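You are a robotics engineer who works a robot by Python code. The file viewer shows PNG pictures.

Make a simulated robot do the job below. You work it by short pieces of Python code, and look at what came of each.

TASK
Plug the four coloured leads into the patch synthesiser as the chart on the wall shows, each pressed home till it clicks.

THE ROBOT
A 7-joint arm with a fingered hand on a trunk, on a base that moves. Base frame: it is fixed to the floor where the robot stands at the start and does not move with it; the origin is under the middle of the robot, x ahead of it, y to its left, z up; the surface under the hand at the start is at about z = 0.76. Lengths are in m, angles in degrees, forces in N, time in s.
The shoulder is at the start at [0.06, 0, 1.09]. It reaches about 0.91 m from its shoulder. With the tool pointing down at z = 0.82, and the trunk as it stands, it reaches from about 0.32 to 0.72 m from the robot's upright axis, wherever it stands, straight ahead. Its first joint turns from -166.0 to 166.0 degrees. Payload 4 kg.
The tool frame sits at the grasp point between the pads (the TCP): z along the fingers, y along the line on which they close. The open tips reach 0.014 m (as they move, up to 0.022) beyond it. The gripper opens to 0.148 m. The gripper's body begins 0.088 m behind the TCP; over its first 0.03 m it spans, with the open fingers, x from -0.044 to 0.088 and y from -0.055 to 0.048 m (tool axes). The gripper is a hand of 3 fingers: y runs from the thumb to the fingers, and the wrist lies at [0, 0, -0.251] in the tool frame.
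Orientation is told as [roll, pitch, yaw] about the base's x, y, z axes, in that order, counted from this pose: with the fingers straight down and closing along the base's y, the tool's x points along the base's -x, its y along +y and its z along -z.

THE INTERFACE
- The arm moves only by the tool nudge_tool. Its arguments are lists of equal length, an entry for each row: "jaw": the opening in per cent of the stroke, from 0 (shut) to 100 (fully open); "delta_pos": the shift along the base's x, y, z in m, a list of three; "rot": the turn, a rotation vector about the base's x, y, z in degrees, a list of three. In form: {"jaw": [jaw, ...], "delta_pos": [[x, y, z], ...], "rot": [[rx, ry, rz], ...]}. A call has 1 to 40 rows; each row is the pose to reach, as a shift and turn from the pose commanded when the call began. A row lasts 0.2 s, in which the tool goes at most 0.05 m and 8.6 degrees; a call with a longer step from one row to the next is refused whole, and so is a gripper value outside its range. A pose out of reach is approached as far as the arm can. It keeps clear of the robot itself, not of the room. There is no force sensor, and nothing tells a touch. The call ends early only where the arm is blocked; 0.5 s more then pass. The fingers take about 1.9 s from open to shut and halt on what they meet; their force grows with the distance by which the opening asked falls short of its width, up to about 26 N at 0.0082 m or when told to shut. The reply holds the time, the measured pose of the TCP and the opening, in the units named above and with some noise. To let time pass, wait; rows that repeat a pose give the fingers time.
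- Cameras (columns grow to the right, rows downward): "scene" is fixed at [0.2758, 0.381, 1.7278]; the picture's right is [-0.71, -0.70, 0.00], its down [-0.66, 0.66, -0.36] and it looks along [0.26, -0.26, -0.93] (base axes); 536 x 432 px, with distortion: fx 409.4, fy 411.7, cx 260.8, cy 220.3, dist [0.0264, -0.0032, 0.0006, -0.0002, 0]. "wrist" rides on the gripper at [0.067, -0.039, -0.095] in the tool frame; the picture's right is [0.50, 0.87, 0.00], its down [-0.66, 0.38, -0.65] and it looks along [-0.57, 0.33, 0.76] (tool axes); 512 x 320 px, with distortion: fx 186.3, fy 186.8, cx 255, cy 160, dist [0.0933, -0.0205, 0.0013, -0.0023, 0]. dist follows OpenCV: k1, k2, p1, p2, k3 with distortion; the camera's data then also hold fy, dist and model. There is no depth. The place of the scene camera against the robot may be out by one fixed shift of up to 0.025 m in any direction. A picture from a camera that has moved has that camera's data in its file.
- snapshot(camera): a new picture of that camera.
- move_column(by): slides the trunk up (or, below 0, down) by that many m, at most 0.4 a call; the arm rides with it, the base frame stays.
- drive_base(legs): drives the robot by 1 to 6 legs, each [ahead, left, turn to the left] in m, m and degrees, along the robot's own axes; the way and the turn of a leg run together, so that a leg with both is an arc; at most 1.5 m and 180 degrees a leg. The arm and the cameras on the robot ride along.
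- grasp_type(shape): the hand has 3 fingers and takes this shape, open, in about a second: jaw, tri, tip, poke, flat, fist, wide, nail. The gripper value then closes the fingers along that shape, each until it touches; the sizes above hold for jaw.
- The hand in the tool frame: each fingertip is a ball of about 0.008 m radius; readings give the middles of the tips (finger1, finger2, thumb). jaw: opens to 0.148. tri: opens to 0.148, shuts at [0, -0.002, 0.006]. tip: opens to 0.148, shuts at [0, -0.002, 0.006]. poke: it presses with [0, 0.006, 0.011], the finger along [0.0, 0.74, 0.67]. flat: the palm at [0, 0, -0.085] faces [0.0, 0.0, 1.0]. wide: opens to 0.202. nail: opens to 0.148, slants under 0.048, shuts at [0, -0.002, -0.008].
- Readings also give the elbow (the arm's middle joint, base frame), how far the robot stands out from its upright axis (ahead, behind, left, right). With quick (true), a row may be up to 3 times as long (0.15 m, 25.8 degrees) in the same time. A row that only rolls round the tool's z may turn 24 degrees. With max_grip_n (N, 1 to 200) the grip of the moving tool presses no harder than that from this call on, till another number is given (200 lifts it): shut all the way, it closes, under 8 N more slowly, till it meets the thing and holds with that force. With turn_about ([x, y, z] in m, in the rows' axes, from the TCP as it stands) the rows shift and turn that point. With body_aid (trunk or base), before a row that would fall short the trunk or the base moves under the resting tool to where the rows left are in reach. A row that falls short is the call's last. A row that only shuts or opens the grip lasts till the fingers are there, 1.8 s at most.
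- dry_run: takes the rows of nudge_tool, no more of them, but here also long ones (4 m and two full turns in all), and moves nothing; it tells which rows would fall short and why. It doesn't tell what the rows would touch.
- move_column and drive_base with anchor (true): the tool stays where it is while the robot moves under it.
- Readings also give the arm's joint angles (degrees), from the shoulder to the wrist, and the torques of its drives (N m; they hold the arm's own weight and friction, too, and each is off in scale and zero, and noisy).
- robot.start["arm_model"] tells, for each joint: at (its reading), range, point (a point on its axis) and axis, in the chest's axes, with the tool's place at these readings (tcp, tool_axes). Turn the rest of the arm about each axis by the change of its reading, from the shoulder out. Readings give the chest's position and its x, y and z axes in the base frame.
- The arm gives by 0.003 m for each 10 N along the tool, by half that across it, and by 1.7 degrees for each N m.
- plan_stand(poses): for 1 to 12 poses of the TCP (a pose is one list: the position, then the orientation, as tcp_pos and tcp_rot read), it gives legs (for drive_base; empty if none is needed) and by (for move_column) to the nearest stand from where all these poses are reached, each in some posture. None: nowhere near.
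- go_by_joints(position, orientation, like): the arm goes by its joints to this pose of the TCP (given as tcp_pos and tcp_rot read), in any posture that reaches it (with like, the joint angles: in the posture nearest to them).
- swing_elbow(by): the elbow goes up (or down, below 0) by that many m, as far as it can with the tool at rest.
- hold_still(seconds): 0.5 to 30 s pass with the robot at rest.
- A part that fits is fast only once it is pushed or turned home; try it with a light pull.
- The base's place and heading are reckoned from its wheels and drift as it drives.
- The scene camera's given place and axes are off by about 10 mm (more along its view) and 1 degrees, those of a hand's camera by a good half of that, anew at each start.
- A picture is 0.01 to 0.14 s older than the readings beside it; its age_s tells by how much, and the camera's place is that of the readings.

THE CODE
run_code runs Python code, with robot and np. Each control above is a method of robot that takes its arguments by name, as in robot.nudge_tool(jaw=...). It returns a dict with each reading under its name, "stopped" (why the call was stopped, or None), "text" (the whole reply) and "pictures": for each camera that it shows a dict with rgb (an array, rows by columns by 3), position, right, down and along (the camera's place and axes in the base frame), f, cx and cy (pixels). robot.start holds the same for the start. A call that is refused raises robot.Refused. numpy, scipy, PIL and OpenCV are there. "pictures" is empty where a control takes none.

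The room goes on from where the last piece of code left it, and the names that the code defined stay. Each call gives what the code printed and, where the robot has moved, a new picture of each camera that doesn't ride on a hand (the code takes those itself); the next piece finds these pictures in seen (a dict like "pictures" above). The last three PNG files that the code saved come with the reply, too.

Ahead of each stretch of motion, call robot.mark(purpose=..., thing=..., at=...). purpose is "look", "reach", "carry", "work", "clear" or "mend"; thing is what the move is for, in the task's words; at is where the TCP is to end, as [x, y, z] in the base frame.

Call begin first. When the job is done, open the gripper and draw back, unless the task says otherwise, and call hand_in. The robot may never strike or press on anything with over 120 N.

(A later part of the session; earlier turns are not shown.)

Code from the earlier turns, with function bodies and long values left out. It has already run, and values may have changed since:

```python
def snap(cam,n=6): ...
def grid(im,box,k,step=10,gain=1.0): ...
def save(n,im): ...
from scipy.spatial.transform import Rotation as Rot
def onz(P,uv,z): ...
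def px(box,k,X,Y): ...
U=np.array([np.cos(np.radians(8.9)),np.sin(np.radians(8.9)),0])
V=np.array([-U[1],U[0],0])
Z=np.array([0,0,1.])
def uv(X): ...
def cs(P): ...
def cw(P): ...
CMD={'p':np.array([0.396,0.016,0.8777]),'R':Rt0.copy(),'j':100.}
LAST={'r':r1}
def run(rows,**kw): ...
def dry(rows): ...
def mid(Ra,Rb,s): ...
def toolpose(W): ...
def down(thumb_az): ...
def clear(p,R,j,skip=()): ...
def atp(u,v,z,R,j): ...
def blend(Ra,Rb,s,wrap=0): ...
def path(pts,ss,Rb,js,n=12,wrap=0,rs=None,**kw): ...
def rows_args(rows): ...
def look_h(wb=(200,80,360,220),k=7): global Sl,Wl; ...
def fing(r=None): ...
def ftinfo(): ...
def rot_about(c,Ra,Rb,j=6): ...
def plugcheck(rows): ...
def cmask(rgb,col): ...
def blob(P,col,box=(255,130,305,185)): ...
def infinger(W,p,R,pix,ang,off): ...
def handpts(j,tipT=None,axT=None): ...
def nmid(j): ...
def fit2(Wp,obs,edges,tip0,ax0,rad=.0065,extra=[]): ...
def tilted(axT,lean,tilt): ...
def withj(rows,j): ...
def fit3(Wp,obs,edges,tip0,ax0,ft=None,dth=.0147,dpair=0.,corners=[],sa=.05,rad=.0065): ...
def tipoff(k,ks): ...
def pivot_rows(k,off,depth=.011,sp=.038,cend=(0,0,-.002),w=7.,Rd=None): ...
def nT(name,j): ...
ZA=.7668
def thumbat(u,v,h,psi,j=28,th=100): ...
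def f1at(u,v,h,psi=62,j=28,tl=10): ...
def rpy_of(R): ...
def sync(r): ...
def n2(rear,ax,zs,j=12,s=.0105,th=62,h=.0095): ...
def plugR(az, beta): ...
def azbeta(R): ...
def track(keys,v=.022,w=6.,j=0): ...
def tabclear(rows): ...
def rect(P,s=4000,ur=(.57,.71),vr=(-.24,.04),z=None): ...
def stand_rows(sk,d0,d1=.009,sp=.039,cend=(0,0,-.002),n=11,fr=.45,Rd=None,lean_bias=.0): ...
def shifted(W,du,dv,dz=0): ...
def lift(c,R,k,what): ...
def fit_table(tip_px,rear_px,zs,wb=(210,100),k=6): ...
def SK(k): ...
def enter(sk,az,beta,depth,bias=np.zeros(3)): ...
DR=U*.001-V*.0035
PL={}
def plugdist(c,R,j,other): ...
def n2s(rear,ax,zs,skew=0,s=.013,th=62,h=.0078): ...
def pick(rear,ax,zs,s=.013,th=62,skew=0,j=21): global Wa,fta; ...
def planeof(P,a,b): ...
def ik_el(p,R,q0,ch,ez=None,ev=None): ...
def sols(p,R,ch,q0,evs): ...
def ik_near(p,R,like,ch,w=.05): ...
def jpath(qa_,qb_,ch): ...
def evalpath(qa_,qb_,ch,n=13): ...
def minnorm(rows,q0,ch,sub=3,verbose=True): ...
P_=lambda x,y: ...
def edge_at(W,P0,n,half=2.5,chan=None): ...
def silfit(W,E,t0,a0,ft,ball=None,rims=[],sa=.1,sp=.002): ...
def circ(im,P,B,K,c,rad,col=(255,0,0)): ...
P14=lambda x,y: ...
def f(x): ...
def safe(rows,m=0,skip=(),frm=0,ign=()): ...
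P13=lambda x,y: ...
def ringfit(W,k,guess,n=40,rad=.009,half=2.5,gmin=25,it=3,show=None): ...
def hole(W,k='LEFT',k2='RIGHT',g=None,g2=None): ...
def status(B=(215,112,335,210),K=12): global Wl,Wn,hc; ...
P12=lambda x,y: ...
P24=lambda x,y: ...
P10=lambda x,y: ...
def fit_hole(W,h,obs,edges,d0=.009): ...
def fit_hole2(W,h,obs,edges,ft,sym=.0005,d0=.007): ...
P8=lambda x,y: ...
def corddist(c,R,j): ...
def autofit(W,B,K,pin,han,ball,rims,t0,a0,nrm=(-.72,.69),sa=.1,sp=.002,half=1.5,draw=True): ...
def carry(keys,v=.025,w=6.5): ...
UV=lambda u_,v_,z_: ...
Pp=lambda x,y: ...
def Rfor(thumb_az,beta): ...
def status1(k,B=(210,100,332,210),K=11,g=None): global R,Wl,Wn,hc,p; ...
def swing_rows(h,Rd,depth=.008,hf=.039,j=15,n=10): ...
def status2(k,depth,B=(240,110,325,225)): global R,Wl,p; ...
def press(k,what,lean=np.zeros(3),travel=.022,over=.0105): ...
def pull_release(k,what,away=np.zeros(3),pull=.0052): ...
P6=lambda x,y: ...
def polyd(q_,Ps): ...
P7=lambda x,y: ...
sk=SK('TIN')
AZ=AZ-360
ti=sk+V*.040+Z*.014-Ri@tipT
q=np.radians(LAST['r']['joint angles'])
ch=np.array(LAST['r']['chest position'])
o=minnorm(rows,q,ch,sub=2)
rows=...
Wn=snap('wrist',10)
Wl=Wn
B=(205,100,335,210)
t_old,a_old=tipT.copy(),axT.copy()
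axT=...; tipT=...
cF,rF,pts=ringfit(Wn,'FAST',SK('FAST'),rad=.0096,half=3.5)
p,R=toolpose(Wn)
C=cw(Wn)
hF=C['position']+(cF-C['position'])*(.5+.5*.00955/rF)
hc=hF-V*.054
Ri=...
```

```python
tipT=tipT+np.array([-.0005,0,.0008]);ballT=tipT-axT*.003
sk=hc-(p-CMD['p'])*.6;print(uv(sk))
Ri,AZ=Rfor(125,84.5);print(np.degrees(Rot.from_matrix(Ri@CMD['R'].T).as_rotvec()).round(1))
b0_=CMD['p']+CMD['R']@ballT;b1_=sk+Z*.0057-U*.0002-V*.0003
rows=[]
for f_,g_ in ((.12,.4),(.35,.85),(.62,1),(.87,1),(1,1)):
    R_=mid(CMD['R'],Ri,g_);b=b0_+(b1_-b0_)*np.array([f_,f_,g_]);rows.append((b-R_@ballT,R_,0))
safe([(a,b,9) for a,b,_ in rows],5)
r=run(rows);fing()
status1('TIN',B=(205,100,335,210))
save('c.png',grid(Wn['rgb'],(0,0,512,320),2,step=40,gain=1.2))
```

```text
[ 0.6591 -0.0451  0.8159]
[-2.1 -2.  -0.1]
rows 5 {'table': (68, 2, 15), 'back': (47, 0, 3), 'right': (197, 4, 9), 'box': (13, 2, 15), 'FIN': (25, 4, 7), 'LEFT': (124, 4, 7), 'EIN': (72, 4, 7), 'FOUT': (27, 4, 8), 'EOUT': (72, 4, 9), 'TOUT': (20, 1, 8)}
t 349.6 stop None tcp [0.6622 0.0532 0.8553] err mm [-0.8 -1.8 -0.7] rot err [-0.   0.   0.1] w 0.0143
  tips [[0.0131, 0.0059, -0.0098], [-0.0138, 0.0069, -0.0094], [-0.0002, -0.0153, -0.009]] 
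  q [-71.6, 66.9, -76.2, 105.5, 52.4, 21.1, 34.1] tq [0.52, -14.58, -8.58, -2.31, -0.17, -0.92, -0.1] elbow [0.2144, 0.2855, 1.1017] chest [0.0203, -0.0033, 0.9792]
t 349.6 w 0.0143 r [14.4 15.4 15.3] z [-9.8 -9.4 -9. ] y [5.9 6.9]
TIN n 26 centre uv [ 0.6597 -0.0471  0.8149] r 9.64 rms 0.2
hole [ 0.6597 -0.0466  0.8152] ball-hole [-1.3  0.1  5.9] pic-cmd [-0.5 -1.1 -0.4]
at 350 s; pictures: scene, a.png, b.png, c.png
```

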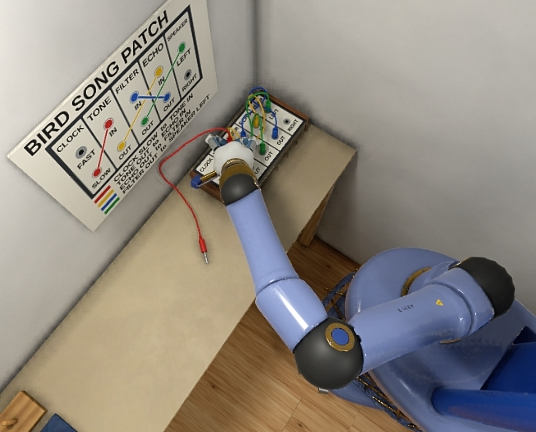

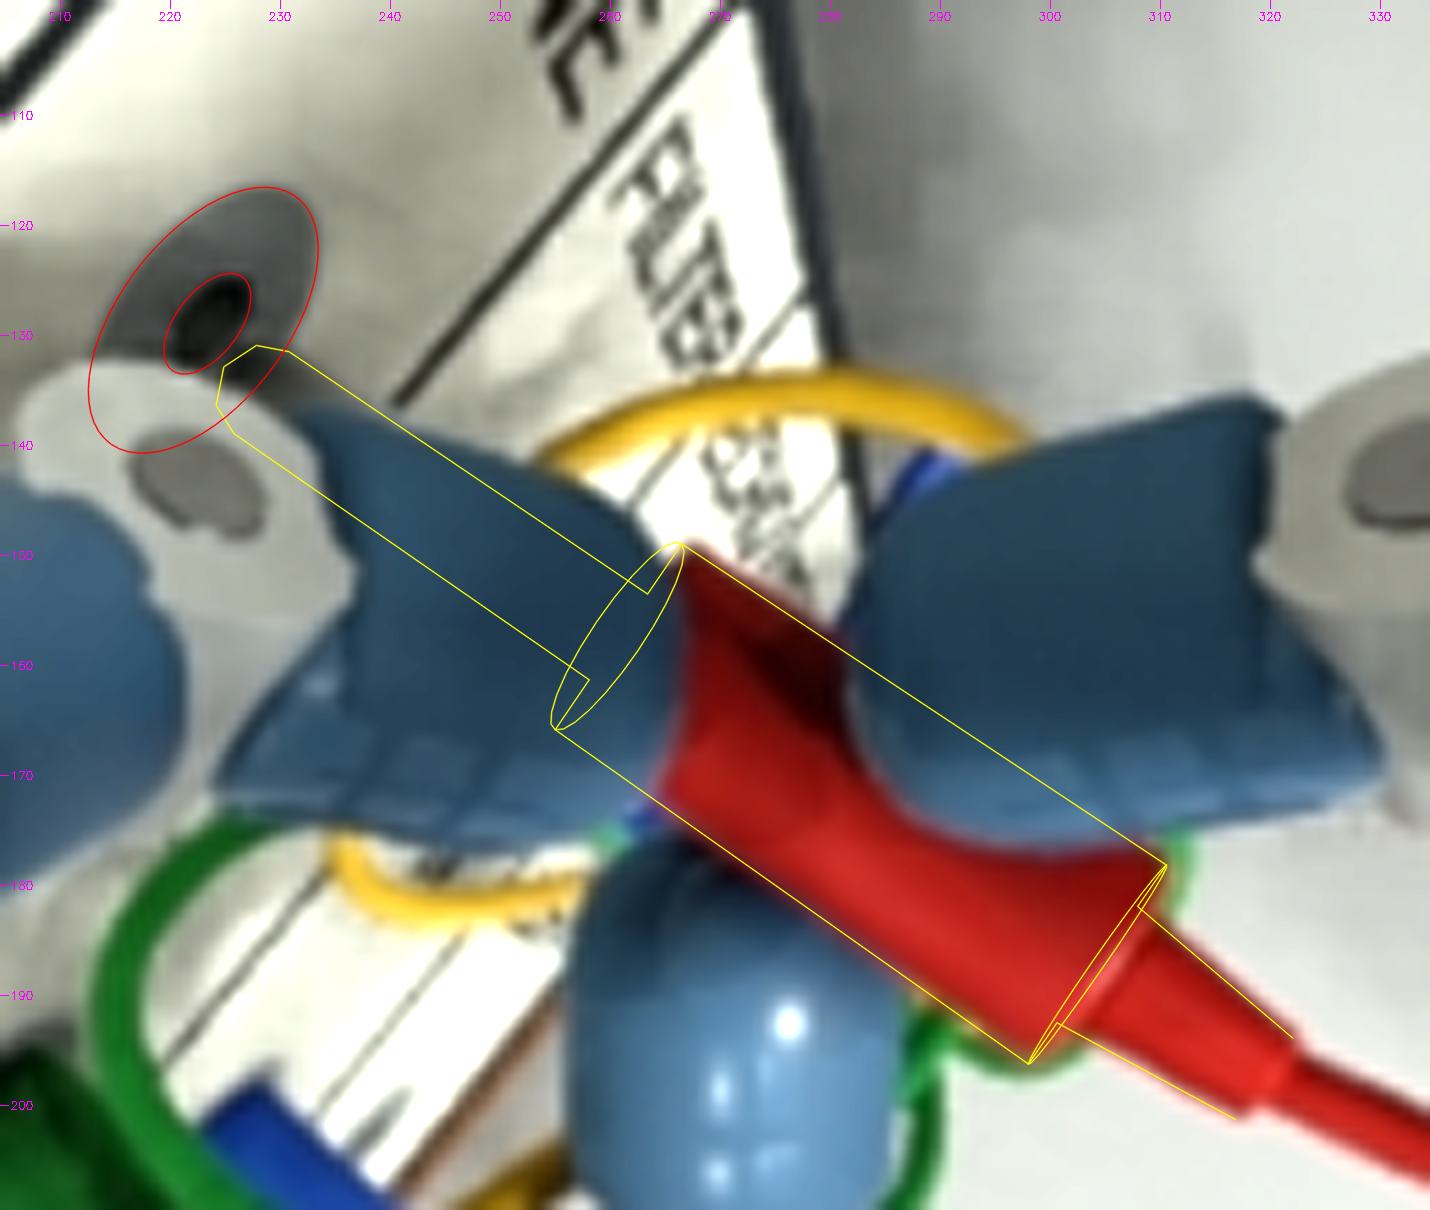

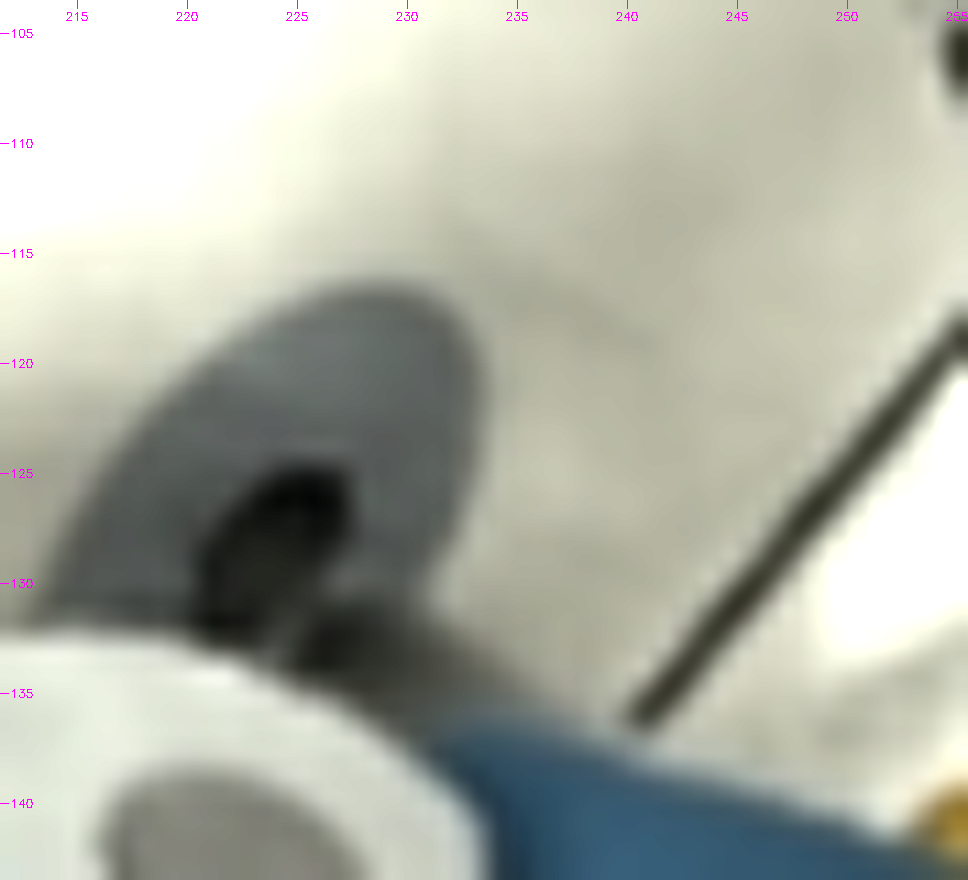

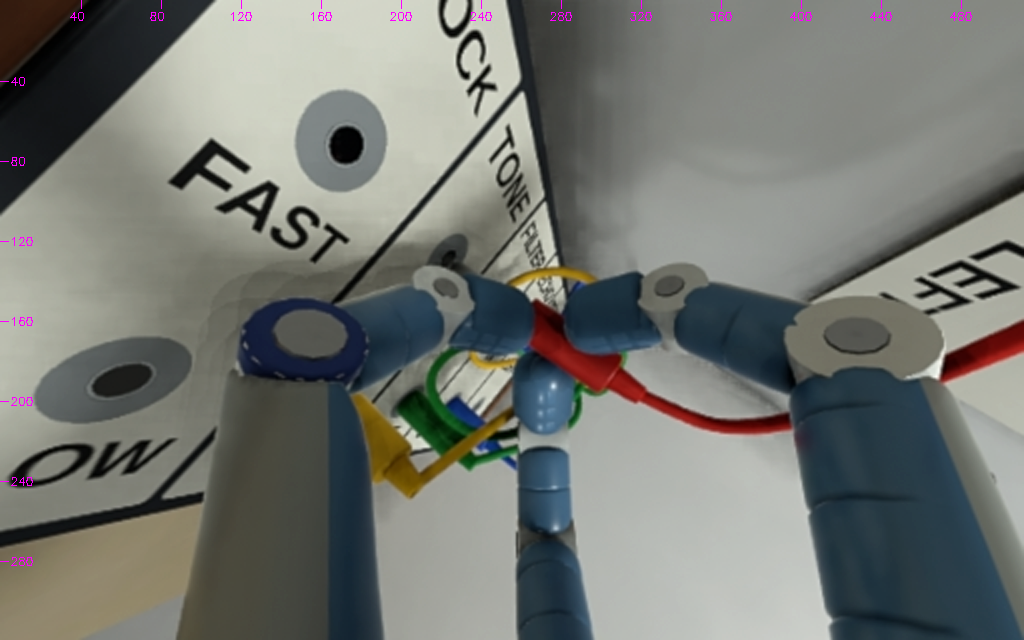

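```python
g=hc.copy();g[2]=.8149
hc=hole(Wn,'TIN','FAST',g=g,g2=g+V*.054)
cur_=p+R@(tipT-axT*.003)-hc;print((uv(cur_)*1000).round(1),uv(R@axT).round(3))
p0_=CMD['p'].copy();R_=CMD['R'];aW=R_@axT;hz=aW*[1,1,0]/-aW[2]
rows=[(p0_-cur_+Z*h-hz*min(h,.002)*.7+U*.0001,R_,0) for h in (.0042,.0015,-.0012,-.0036)]
safe([(a,b,9) for a,b,_ in rows],1.5)
robot.mark(purpose='work',thing='red plug into TONE IN',at=[float(x) for x in rows[-1][0]])
r=run(rows);fing();hk=hc.copy()
status1('TIN',B=(205,100,335,210))
cF,rF,_=ringfit(Wn,'FAST',g+V*.054,rad=.0096);print('by FAST',uv(cF-V*.054))
```

```text
FAST n 40 centre uv [0.6597 0.0075 0.8149] r 9.67 rms 0.1
TIN n 25 centre uv [ 0.6597 -0.0471  0.8149] r 9.63 rms 0.2
scale 0.9907 by radius 0.9828 hole [ 0.6596 -0.0461  0.8155]
[-1.3 -0.4  5.6] [-0.068  0.07  -0.995]
rows 4 {'table': (59, 3, 15), 'back': (50, 0, 3), 'right': (197, 0, 9), 'box': (4, 3, 15), 'FIN': (22, 3, 7), 'LEFT': (124, 2, 7), 'EIN': (71, 3, 7), 'FOUT': (23, 3, 9), 'EOUT': (69, 3, 9), 'TOUT': (22, 3, 8)}
t 350.6 stop None tcp [0.6641 0.0556 0.8459] err mm [ 0.1 -0.1 -0.9] rot err [-0.   0.   0.1] w 0.0143
  tips [[0.0131, 0.0059, -0.0098], [-0.0138, 0.0069, -0.0094], [-0.0002, -0.0153, -0.009]] 
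  q [-71.1, 67.8, -75.2, 105.1, 52.9, 20.5, 34.6] tq [-0.19, -14.31, -8.25, -2.33, -0.05, -0.96, -0.05] elbow [0.2148, 0.284, 1.0976] chest [0.0203, -0.0034, 0.9792]
t 350.6 w 0.0143 r [14.4 15.4 15.3] z [-9.8 -9.4 -9. ] y [5.9 6.9]
TIN n 27 centre uv [ 0.6619 -0.0456  0.8149] r 8.65 rms 0.7
hole [ 0.6624 -0.0514  0.8118] ball-hole [-0.7  6.1 -0.6] pic-cmd [ 1.6 -0.6 -1.1]
FAST n 40 centre uv [0.6609 0.0082 0.8149] r 9.62 rms 0.1
by FAST [ 0.6609 -0.0458  0.8149]
at 351 s; pictures: scene, a.png, b.png
```

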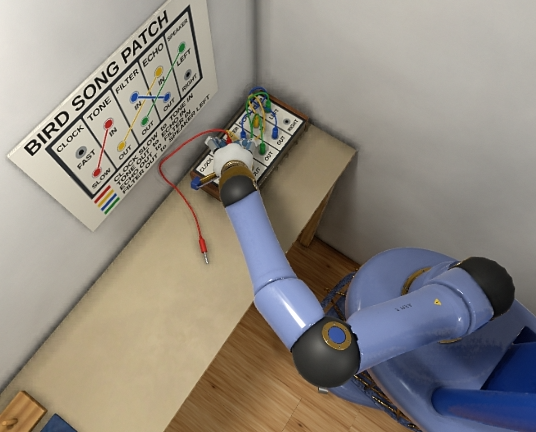

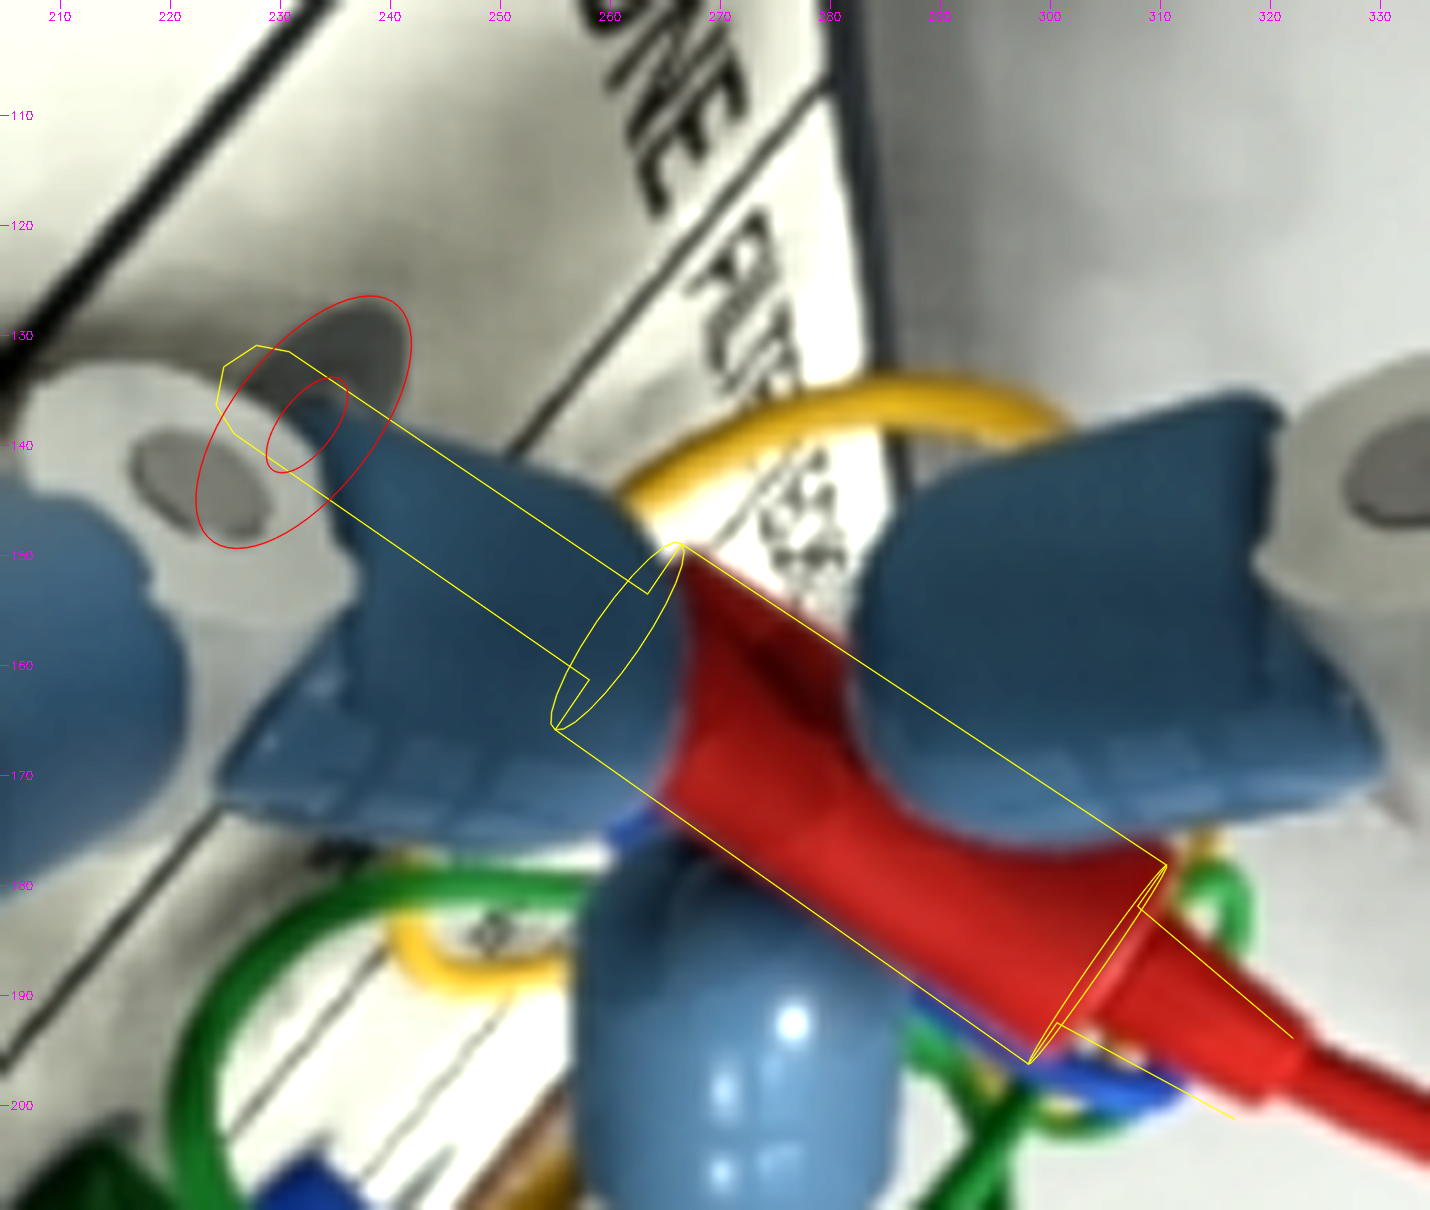

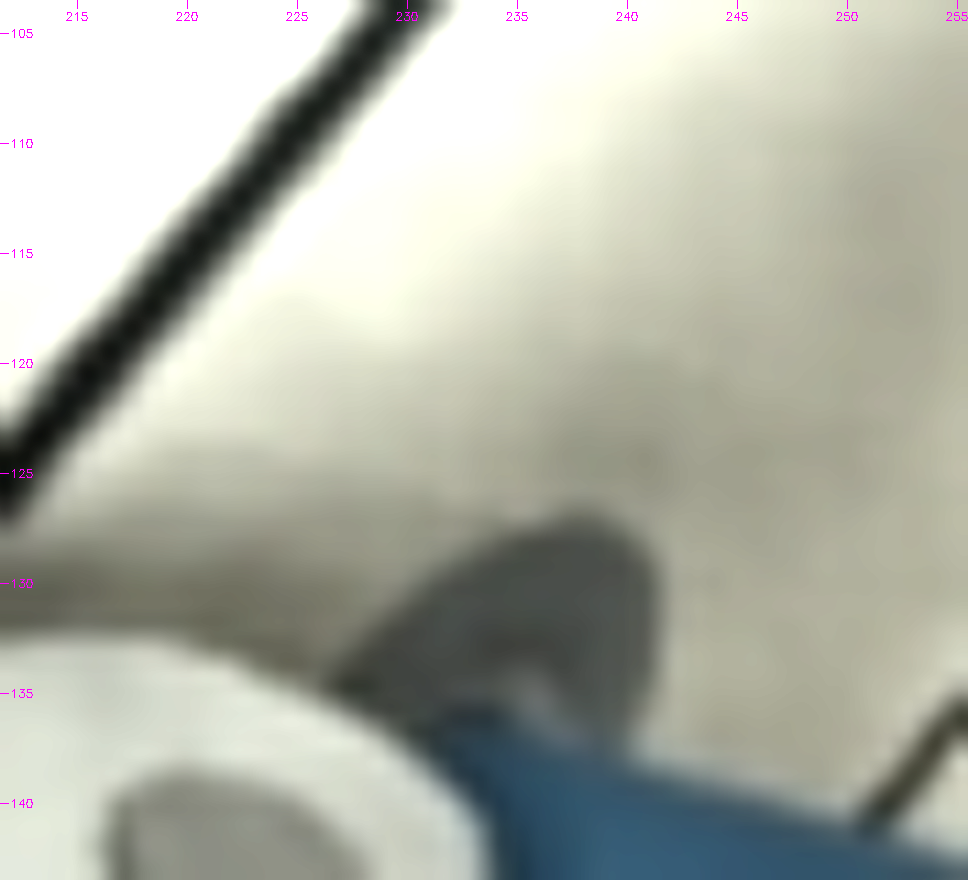

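```python
C=cw(Wn);hc=C['position']+(cF-V*.054-C['position'])*.993;print(uv(hc),(uv(p+R@tipT-hc)*1000).round(1))
def swing2(h,Rd,d0,d1=.009,sp=.047,n=11,nhold=3,j=15):
    R0_=CMD['R'];a0=R0_@axT;c0=tipT-axT*sp;err=CMD['p']+R0_@c0-(h-a0*(sp-d0));c1=np.array([0,0,-.0085])
    wt=np.ones(n);wt[0]=.35;wt[1]=.75;wt[-1]=.5;rows=[];S=np.cumsum(wt)/wt.sum()
    for i,s in enumerate(S):
        q_=min(1,s/S[nhold-1]);a=a0*(1-q_)-Z*q_;a/=np.linalg.norm(a);d=d0+(d1-d0)*q_**1.5
        R=mid(R0_,Rd,s);P=h-a*(sp-d)+err*max(0,1-s*3)
        rows.append((P-R@(c0+(c1-c0)*min(1,s*1.05)**1.3),R,0 if i<nhold else min(j,10+2*(i-nhold))))
    print('err',(uv(err)*1000).round(1));return rows
sk=hc-(p-CMD['p'])*.6
rows=swing2(sk,down(125),.0065,d1=.0095)
print([{k:round(v[0]*1000) for k,v in clear(a,b,max(j,9)).items() if v[0]<.02} for a,b,j in rows]);dry(rows)
pl=(sk+Z*.053,-Z);print([plugdist(a,b,max(j,8),pl) for a,b,j in rows])
Rs=Rot.from_matrix(np.array([CMD['R']]+[r_[1] for r_ in rows]));print(np.degrees((Rs[1:]*Rs[:-1].inv()).magnitude()).round(1))
q=np.radians(LAST['r']['joint angles']);ch=np.array(LAST['r']['chest position']);o=minnorm(rows,q,ch)
safe([(a,b,max(j,9)) for a,b,j in rows],3)
robot.mark(purpose='reach',thing='red plug standing in TONE IN: grip it from above',at=[float(x) for x in rows[-1][0]])
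r=run(rows);fing();status2('TIN',.009)
```

```text
[ 0.6608 -0.045   0.8153] [ 0.6 -0.1 -7.1]
err [ 0.4 -0.4 -0.2]
[{'box': 6}, {'box': 8}, {'box': 10}, {'box': 14}, {'box': 17}, {'FIN': 19}, {'FIN': 18}, {'FIN': 16}, {'FIN': 15}, {'back': 19, 'FIN': 13}, {'back': 18, 'FIN': 13}]
every row is in reach
fingertips at the last pose, as now bent (base frame): [[0.673, 0.06, 0.853], [0.652, 0.044, 0.852], [0.65, 0.07, 0.853]]
[np.float64(-3.7), np.float64(-2.4), np.float64(-2.9), np.float64(-1.5), np.float64(0.0), np.float64(1.8), np.float64(3.0), np.float64(3.5), np.float64(4.1), np.float64(4.6), np.float64(4.6)]
[1.9 4.1 5.4 5.4 5.4 5.4 5.4 5.4 5.4 5.4 2.7]
   [-71.  67. -75. 104.  53.  23.  35.] [0.258 0.244 1.102]
   [-63.  61. -73.  97.  50.  38.  33.] [0.282 0.206 1.134]
   [-51.  58. -69.  85.  49.  57.  33.] [0.318 0.156 1.146]
   [-37.  60. -62.  69.  50.  76.  35.] [0.358 0.096 1.135]
   [-35.  60. -61.  66.  51.  80.  35.] [0.364 0.086 1.132]
rows 11 {'table': (61, 0, 13), 'back': (18, 10, 3), 'right': (173, 10, 9), 'box': (6, 0, 13), 'FIN': (13, 10, 7), 'LEFT': (102, 10, 9), 'EIN': (55, 10, 9), 'FOUT': (21, 10, 8), 'EOUT': (51, 10, 9), 'TOUT': (22, 2, 8)}
t 353.1 stop None tcp [0.6583 0.058  0.8445] err mm [-0.6  0.  -0.5] rot err [ 0.2 -0.1 -0.3] w 0.0227
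  tips [[0.017, 0.0106, -0.0079], [-0.0168, 0.0098, -0.0085], [-0.0003, -0.0191, -0.0074]] 
  q [-34.1, 59.3, -59.7, 66.3, 49.3, 78.7, 35.7] tq [0.48, -18.36, -5.66, -4.16, 0.01, -0.2, -0.12] elbow [0.3431, 0.1407, 1.1365] chest [0.0205, -0.0037, 0.9792]
t 353.1 w 0.0227 r [20.  19.4 19.1] z [-7.9 -8.5 -7.4] y [10.6  9.8]
pic-cmd [ 0.2  1.1 -1.1] tcp-hole [-0.8  1.4 28.6]
at 353 s; pictures: scene, a.png, b.png
```

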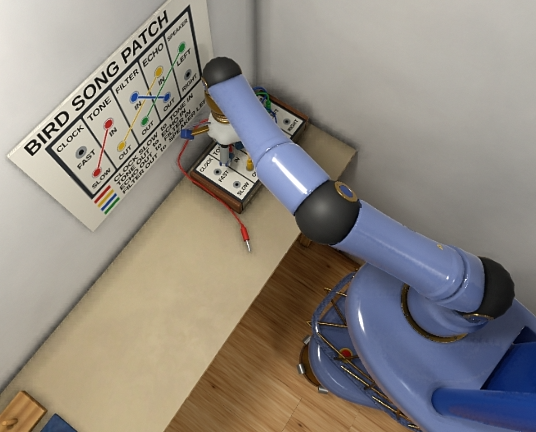

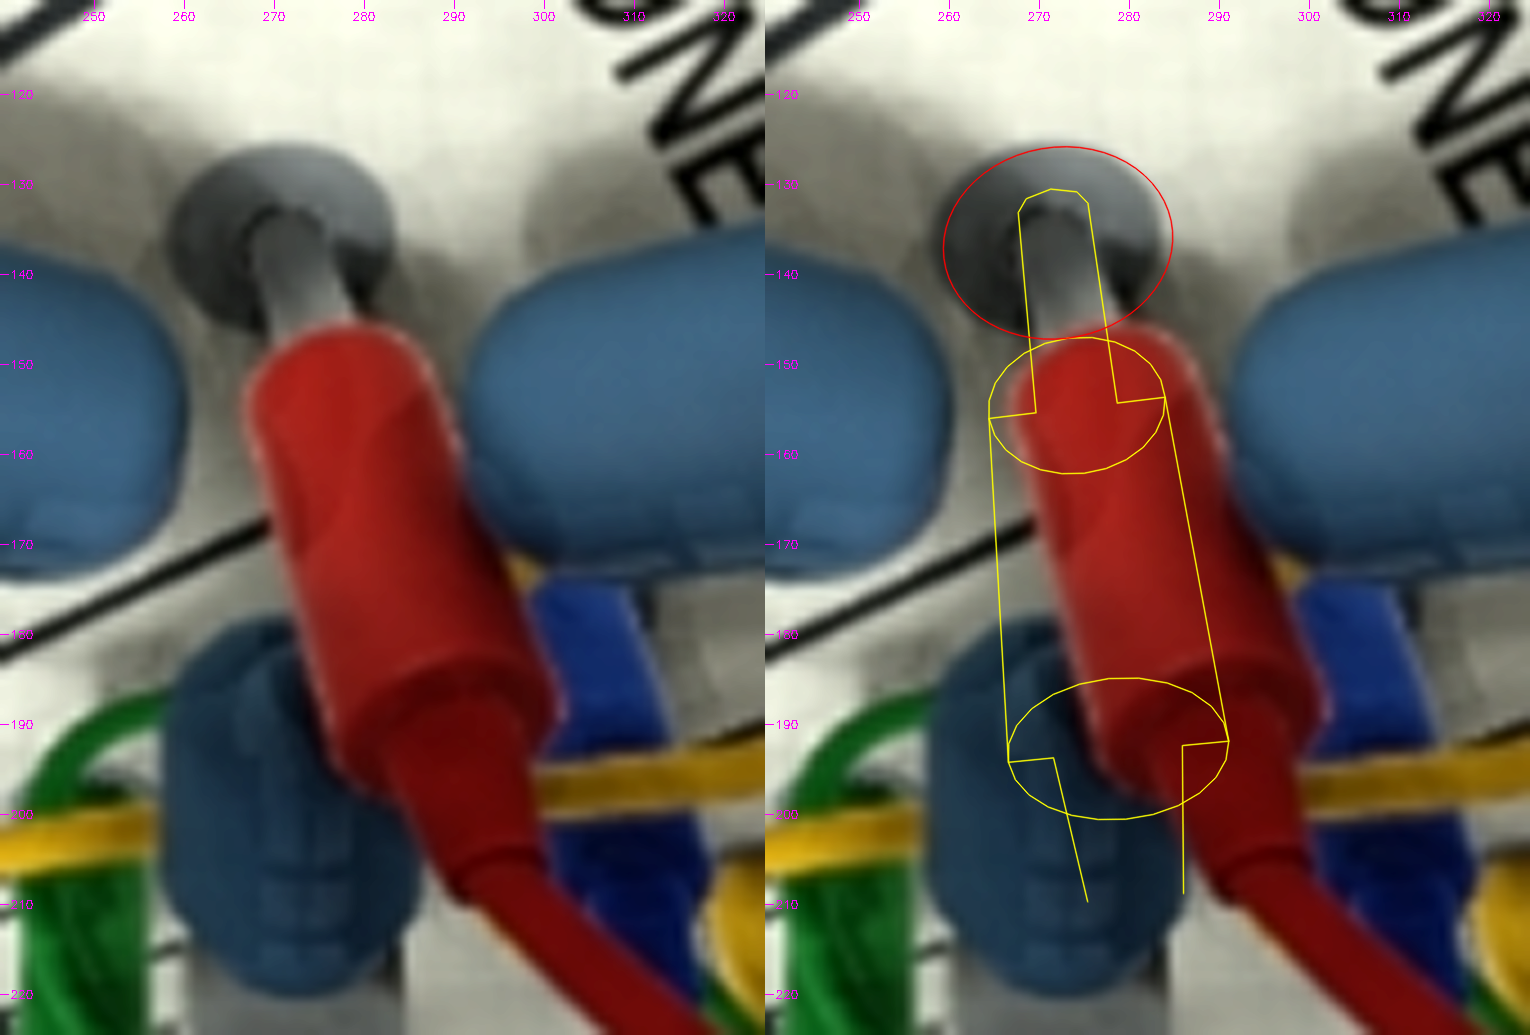

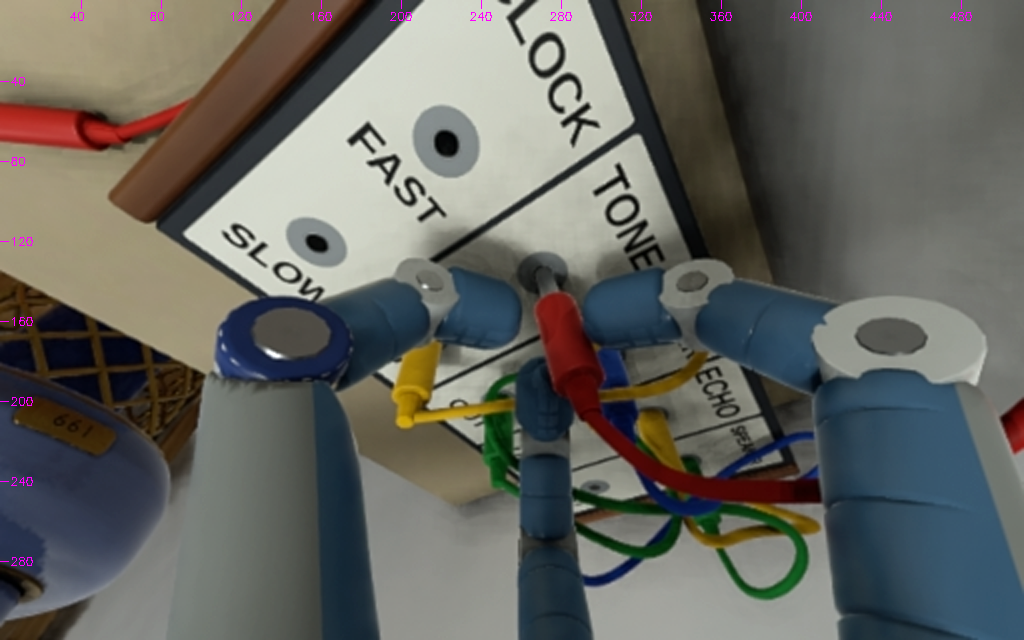

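```python
c_,r_,_=ringfit(Wl,'TIN',np.r_[hc[:2],.8149],rad=.0096);hc=c_
d_=(hc-p)*[1,1,0];print((uv(d_)*1000).round(1))
pk=CMD['p'].copy()
def press(k,what,shift,lean,travel=.021,over=.0105):
    R_=CMD['R'];c0=CMD['p']+shift;zh=c0[2]-.0008-travel
    robot.mark(purpose='work',thing=what,at=[float(c0[0]),float(c0[1]),float(zh)])
    r=run([(c0+lean,R_,0)],max_grip_n=20);fing()
    ft=np.array(r['fingertips']);rr_=np.hypot(ft[:,0],ft[:,1])
    assert rr_.min()>.0100 and rr_.max()<.0168 and ft[:2,1].min()>.003
    zs=c0[2]-np.array([.05,.2,.42,.64,.82,.94,1])*(c0[2]-zh+over)
    r=run([(np.r_[c0[:2],z_]+lean*f_,R_,0) for z_,f_ in zip(zs,[.3,0,0,0,0,0,0])]);fing();print('expected home',round(zh,4))
press('TIN','red plug: press home in TONE IN',d_*.8,(U*.9+V*.44)*.003)
status2('TIN',.030)
```

```text
TIN n 33 centre uv [ 0.6602 -0.0445  0.8149] r 9.52 rms 0.2
[ 0.1 -0.9  0. ]
t 353.9 stop None tcp [0.6618 0.058  0.8443] err mm [ 0.3 -1.  -0.7] rot err [ 0.2 -0.1 -0.4] w 0.0113
  tips [[0.0136, 0.0086, -0.0078], [-0.0118, 0.0056, -0.0077], [-0.0004, -0.0127, -0.0081]] 
  q [-33.6, 59.7, -59.5, 65.2, 49.4, 79.1, 36.2] tq [-0.51, -18.7, -5.81, -4.22, 0.13, -0.4, -0.12] elbow [0.3468, 0.1367, 1.1348] chest [0.0203, -0.0035, 0.9793]
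t 353.9 w 0.0113 r [16.1 13.1 12.7] z [-7.8 -7.7 -8.1] y [8.6 5.6]
t 355.5 stop None tcp [0.6586 0.0584 0.8198] err mm [-0.4  1.1  7.1] rot err [ 0.1 -0.4 -0.3] w 0.0098
  tips [[0.0124, 0.0058, -0.0101], [-0.0101, 0.0042, -0.0082], [0.0, -0.0109, -0.0089]] 
  q [-34.7, 61.4, -59.9, 68.1, 51.5, 76.3, 34.4] tq [1.74, -8.44, -2.5, -0.11, -0.25, -1.12, -0.14] elbow [0.3523, 0.1471, 1.1223] chest [0.0191, -0.0025, 0.9784]
t 355.5 w 0.0098 r [13.7 10.9 10.9] z [-10.1  -8.2  -8.9] y [5.8 4.2]
expected home 0.8232
pic-cmd [-0.3 -0.   6.6] tcp-hole [-0.5 -0.9  4.4]
at 356 s; pictures: scene, a.png, b.png
```

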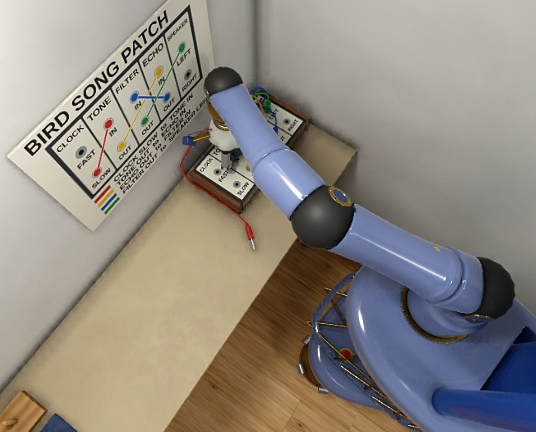

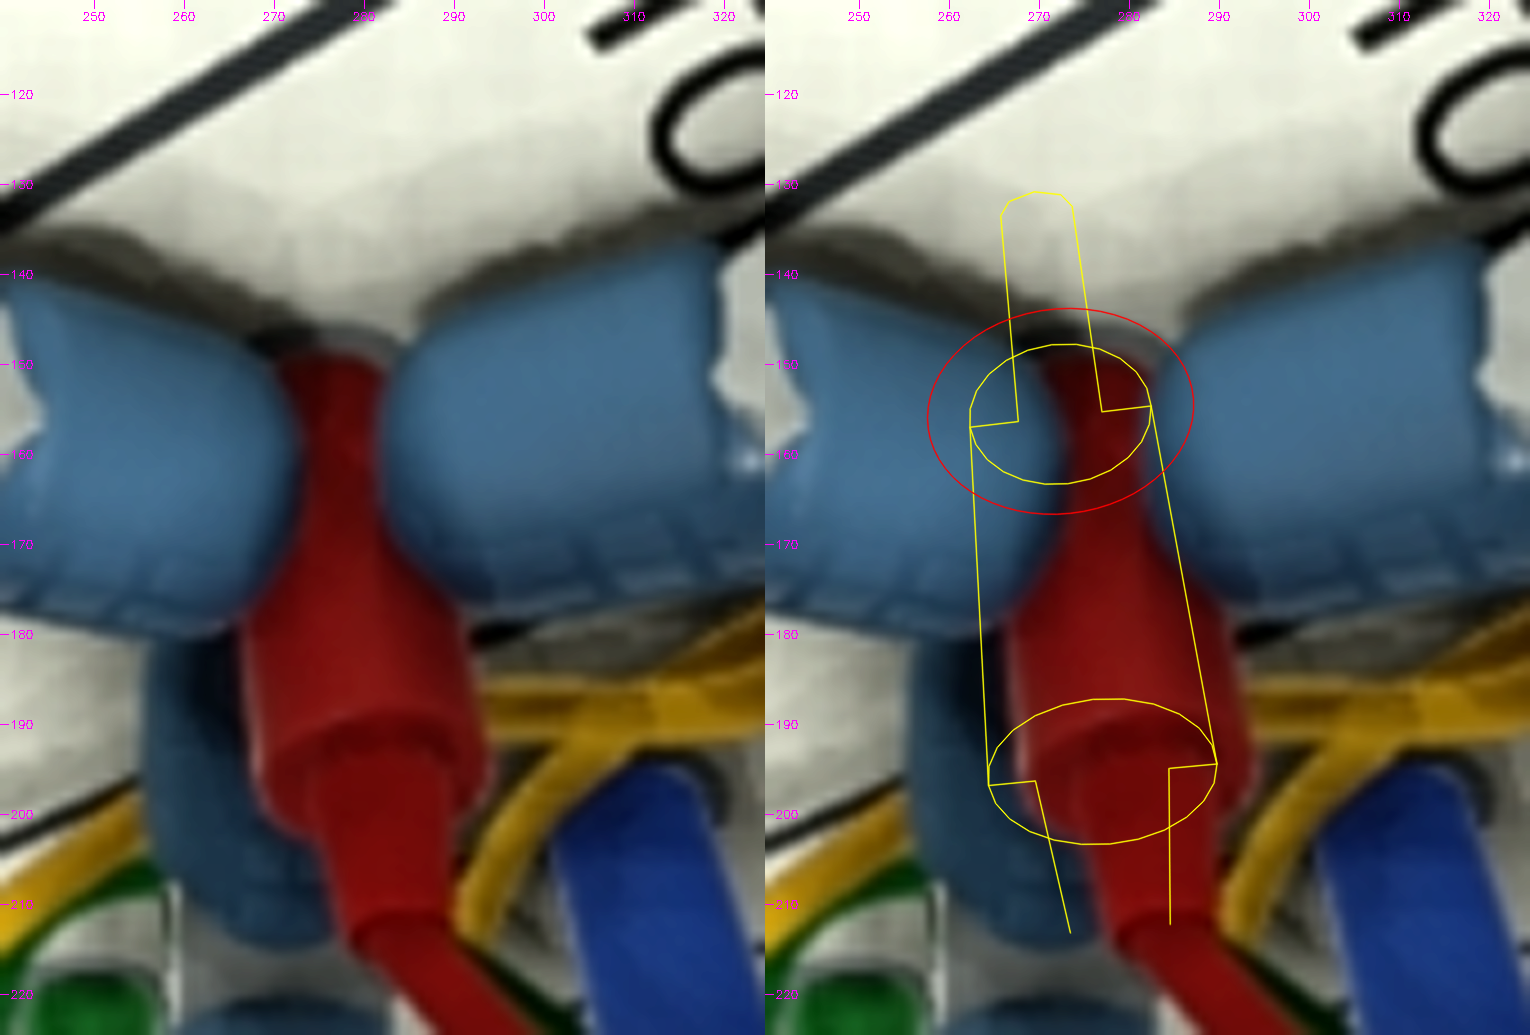

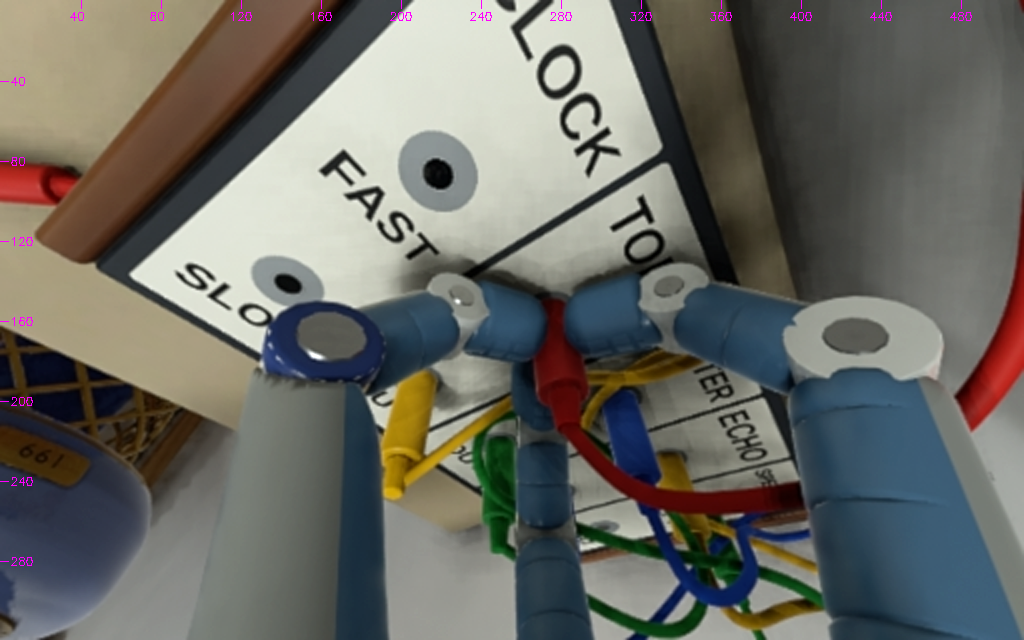

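```python
r=run([(CMD['p']-Z*.0025,CMD['R'],0)])
ok=pull_release('TIN','red plug in TONE IN',away=-U*.016+V*.010)
Wl=snap('wrist',4);Sl=snap('scene',8)
save('a.png',grid(Wl['rgb'],(0,0,512,320),2,step=40,gain=1.2));save('b.png',grid(Sl['rgb'],(160,120,290,270),7,step=10))
```

```text
t 356.0 stop None tcp [0.6586 0.0583 0.8194] err mm [-0.4  1.   9.2] rot err [ 0.  -0.6 -0.3] w 0.0105
  tips [[0.0124, 0.0058, -0.0101], [-0.0101, 0.0042, -0.0082], [0.0, -0.0109, -0.0089]] 
  q [-34.7, 61.4, -59.8, 68.2, 51.5, 76.2, 34.4] tq [1.92, -5.83, -0.95, 1.23, -0.27, -1.14, -0.13] elbow [0.3523, 0.1471, 1.1223] chest [0.0187, -0.0026, 0.9785]
t 356.9 stop None tcp [0.659  0.0583 0.8219] err mm [-0.   1.  -2.7] rot err [ 0.   0.  -0.3] w 0.0078
  tips [[0.0119, 0.0052, -0.009], [-0.0105, 0.0051, -0.0086], [0.0004, -0.0106, -0.0079]] 
  q [-34.5, 61.1, -59.7, 67.8, 51.0, 76.8, 34.6] tq [2.1, -20.96, -8.03, -5.66, -0.09, -1.25, -0.1] elbow [0.3488, 0.144, 1.1255] chest [0.0213, -0.0026, 0.9765]
t 356.9 w 0.0078 r [13.  11.7 10.6] z [-9.  -8.6 -7.9] y [5.2 5.1]
rose mm 2.5
rows 7 {'table': (60, 0, 0), 'back': (17, 3, 3), 'right': (172, 3, 9), 'box': (6, 0, 0), 'FIN': (13, 2, 7), 'LEFT': (97, 1, 9), 'EIN': (48, 1, 9), 'FOUT': (10, 1, 9), 'EOUT': (44, 1, 9), 'TOUT': (33, 6, 6)}
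t 358.7 stop None tcp [0.6418 0.066  0.8883] err mm [0.1 1.3 0.4] rot err [ 0.  -0.2 -0.2] w 0.0319
  tips [[0.0206, 0.0113, -0.0085], [-0.0194, 0.0123, -0.0071], [-0.0003, -0.0234, -0.008]] 
  q [-37.8, 55.2, -63.5, 68.6, 48.1, 82.1, 35.8] tq [0.54, -16.87, -5.62, -4.41, -0.05, 0.05, -0.02] elbow [0.3279, 0.1455, 1.1574] chest [0.0206, -0.0006, 0.9789]
at 359 s; pictures: scene, c.png, a.png, b.png
```

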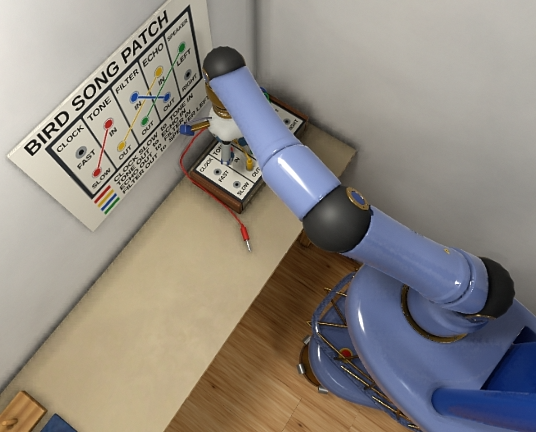

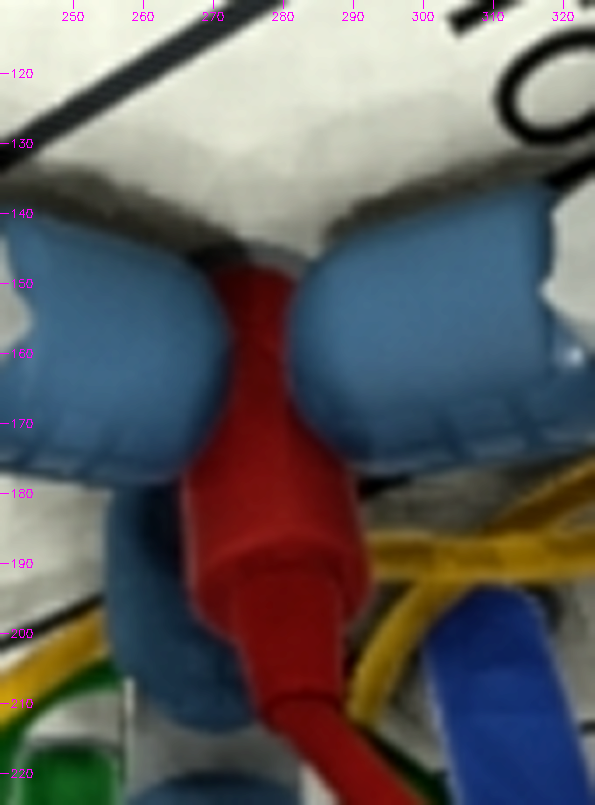

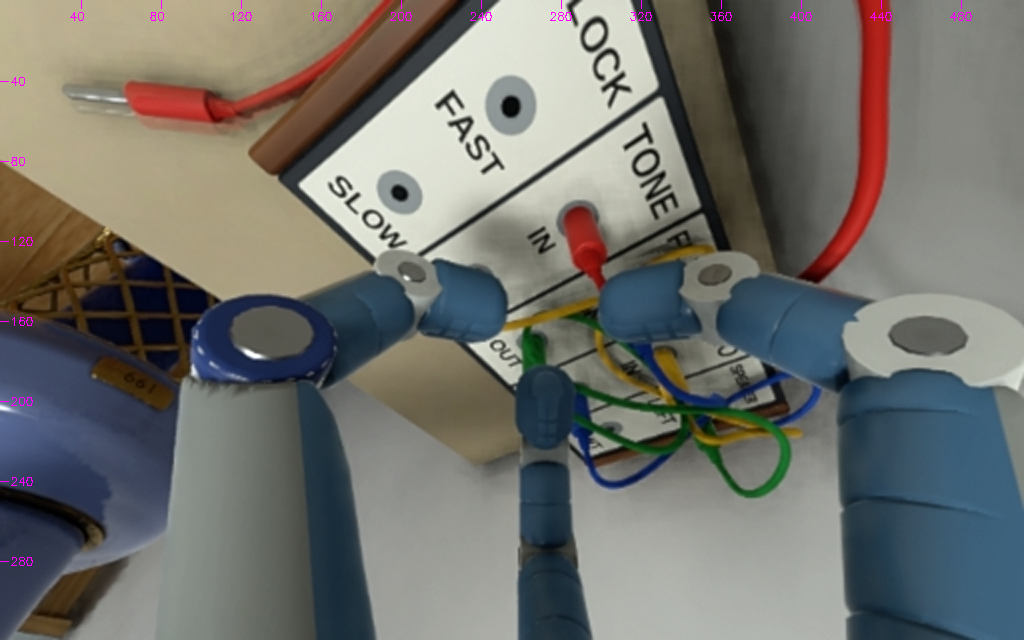

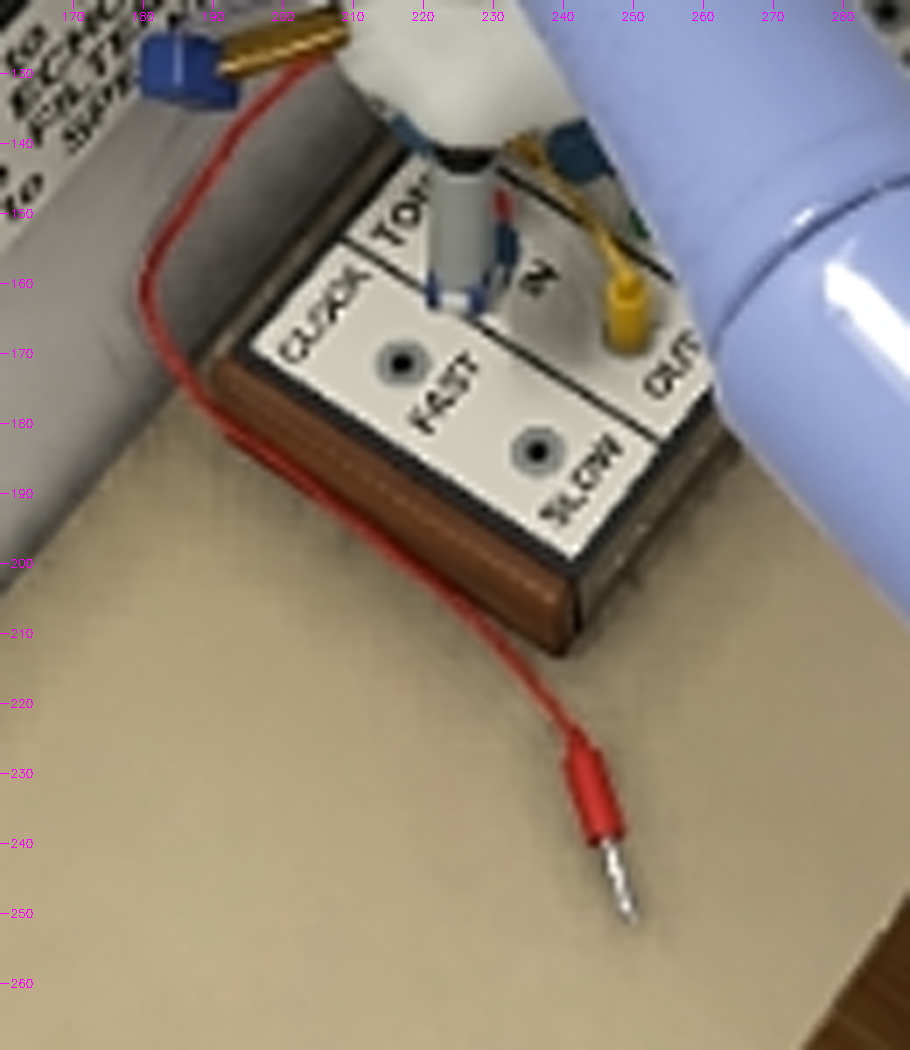

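```python
Sc_=cs(Sl);P7=lambda x,y:px((160,120),7,x,y)
X=[onz(Sc_,P7(*a),ZA)[0]+DR for a in ((630,920),(607,838),(582,750))];a=(X[0]-X[2])/np.linalg.norm(X[0]-X[2]);PL['r2']=(X[1]-a*.032,a)
print(uv(np.array(X)).round(4).tolist(),np.degrees(np.arctan2(a[1],a[0])).round(1))
C=cw(Wl);print('wrist',uv(onz(C,np.array([[31.5,46.5],[64,49],[105,52.5]]),ZA)).round(4).tolist())
for s_ in (-10,-5,0,5,10):
    c_,R_=n2s(*PL['r2'],.7604,s_,s=.0122);print(s_,{k:(round(v[0]*1000),v[1]) for k,v in clear(c_,R_,21).items() if v[0]<.06})
q=np.radians(LAST['r']['joint angles']);ch=np.array(LAST['r']['chest position'])
cG,RG=n2s(*PL['r2'],.7604,3,s=.0122);preG=cG+Z*.035
rows=path([UV(.595,.02,.895),UV(.545,.08,.86),preG+Z*.012,preG],[.3,.65,.9,1],RG,[21,21,21,21],n=16,v=.028,w=7.5)
safe(rows,10);dry(rows);o=minnorm(rows,q,ch,sub=2)
```

```text
[[0.4884, 0.1145, 0.7668], [0.5118, 0.0953, 0.7668], [0.5376, 0.0744, 0.7668]] 149.7
wrist [[0.4852, 0.1148, 0.7668], [0.5069, 0.0988, 0.7668], [0.535, 0.078, 0.7668]]
-10 {'table': (-2, 0), 'box': (11, 18), 'TOUT': (49, 18)}
-5 {'table': (-2, 0), 'box': (10, 18), 'TOUT': (50, 18)}
0 {'table': (-2, 0), 'box': (10, 18), 'TOUT': (52, 18)}
5 {'table': (-2, 0), 'box': (10, 18), 'TOUT': (54, 18)}
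10 {'table': (-2, 0), 'box': (9, 10), 'TOUT': (57, 18)}
rows 10 {'table': (33, 9, 0), 'back': (38, 0, 3), 'right': (188, 0, 9), 'box': (28, 9, 9), 'FIN': (57, 0, 6), 'TIN': (26, 0, 0), 'LEFT': (139, 0, 7), 'EIN': (92, 0, 7), 'FOUT': (42, 0, 7), 'EOUT': (83, 0, 7), 'TOUT': (29, 1, 6)}
every row is in reach
fingertips at the last pose, as now bent (base frame): [[0.521, 0.18, 0.801], [0.502, 0.143, 0.801], [0.483, 0.176, 0.818]]
   [-38.  55. -63.  69.  47.  83.  35.] [0.343 0.098 1.161]
   [-44.  50. -61.  76.  45.  88.  29.] [0.318 0.117 1.181]
   [-47.  50. -55.  84.  47.  88.  21.] [0.31  0.131 1.181]
   [-42.  54. -49.  85.  49.  89.  10.] [0.335 0.123 1.155]
   [-42.  54. -49.  85.  49.  89.  10.] [0.335 0.123 1.155]
at 359 s; pictures: scene
```

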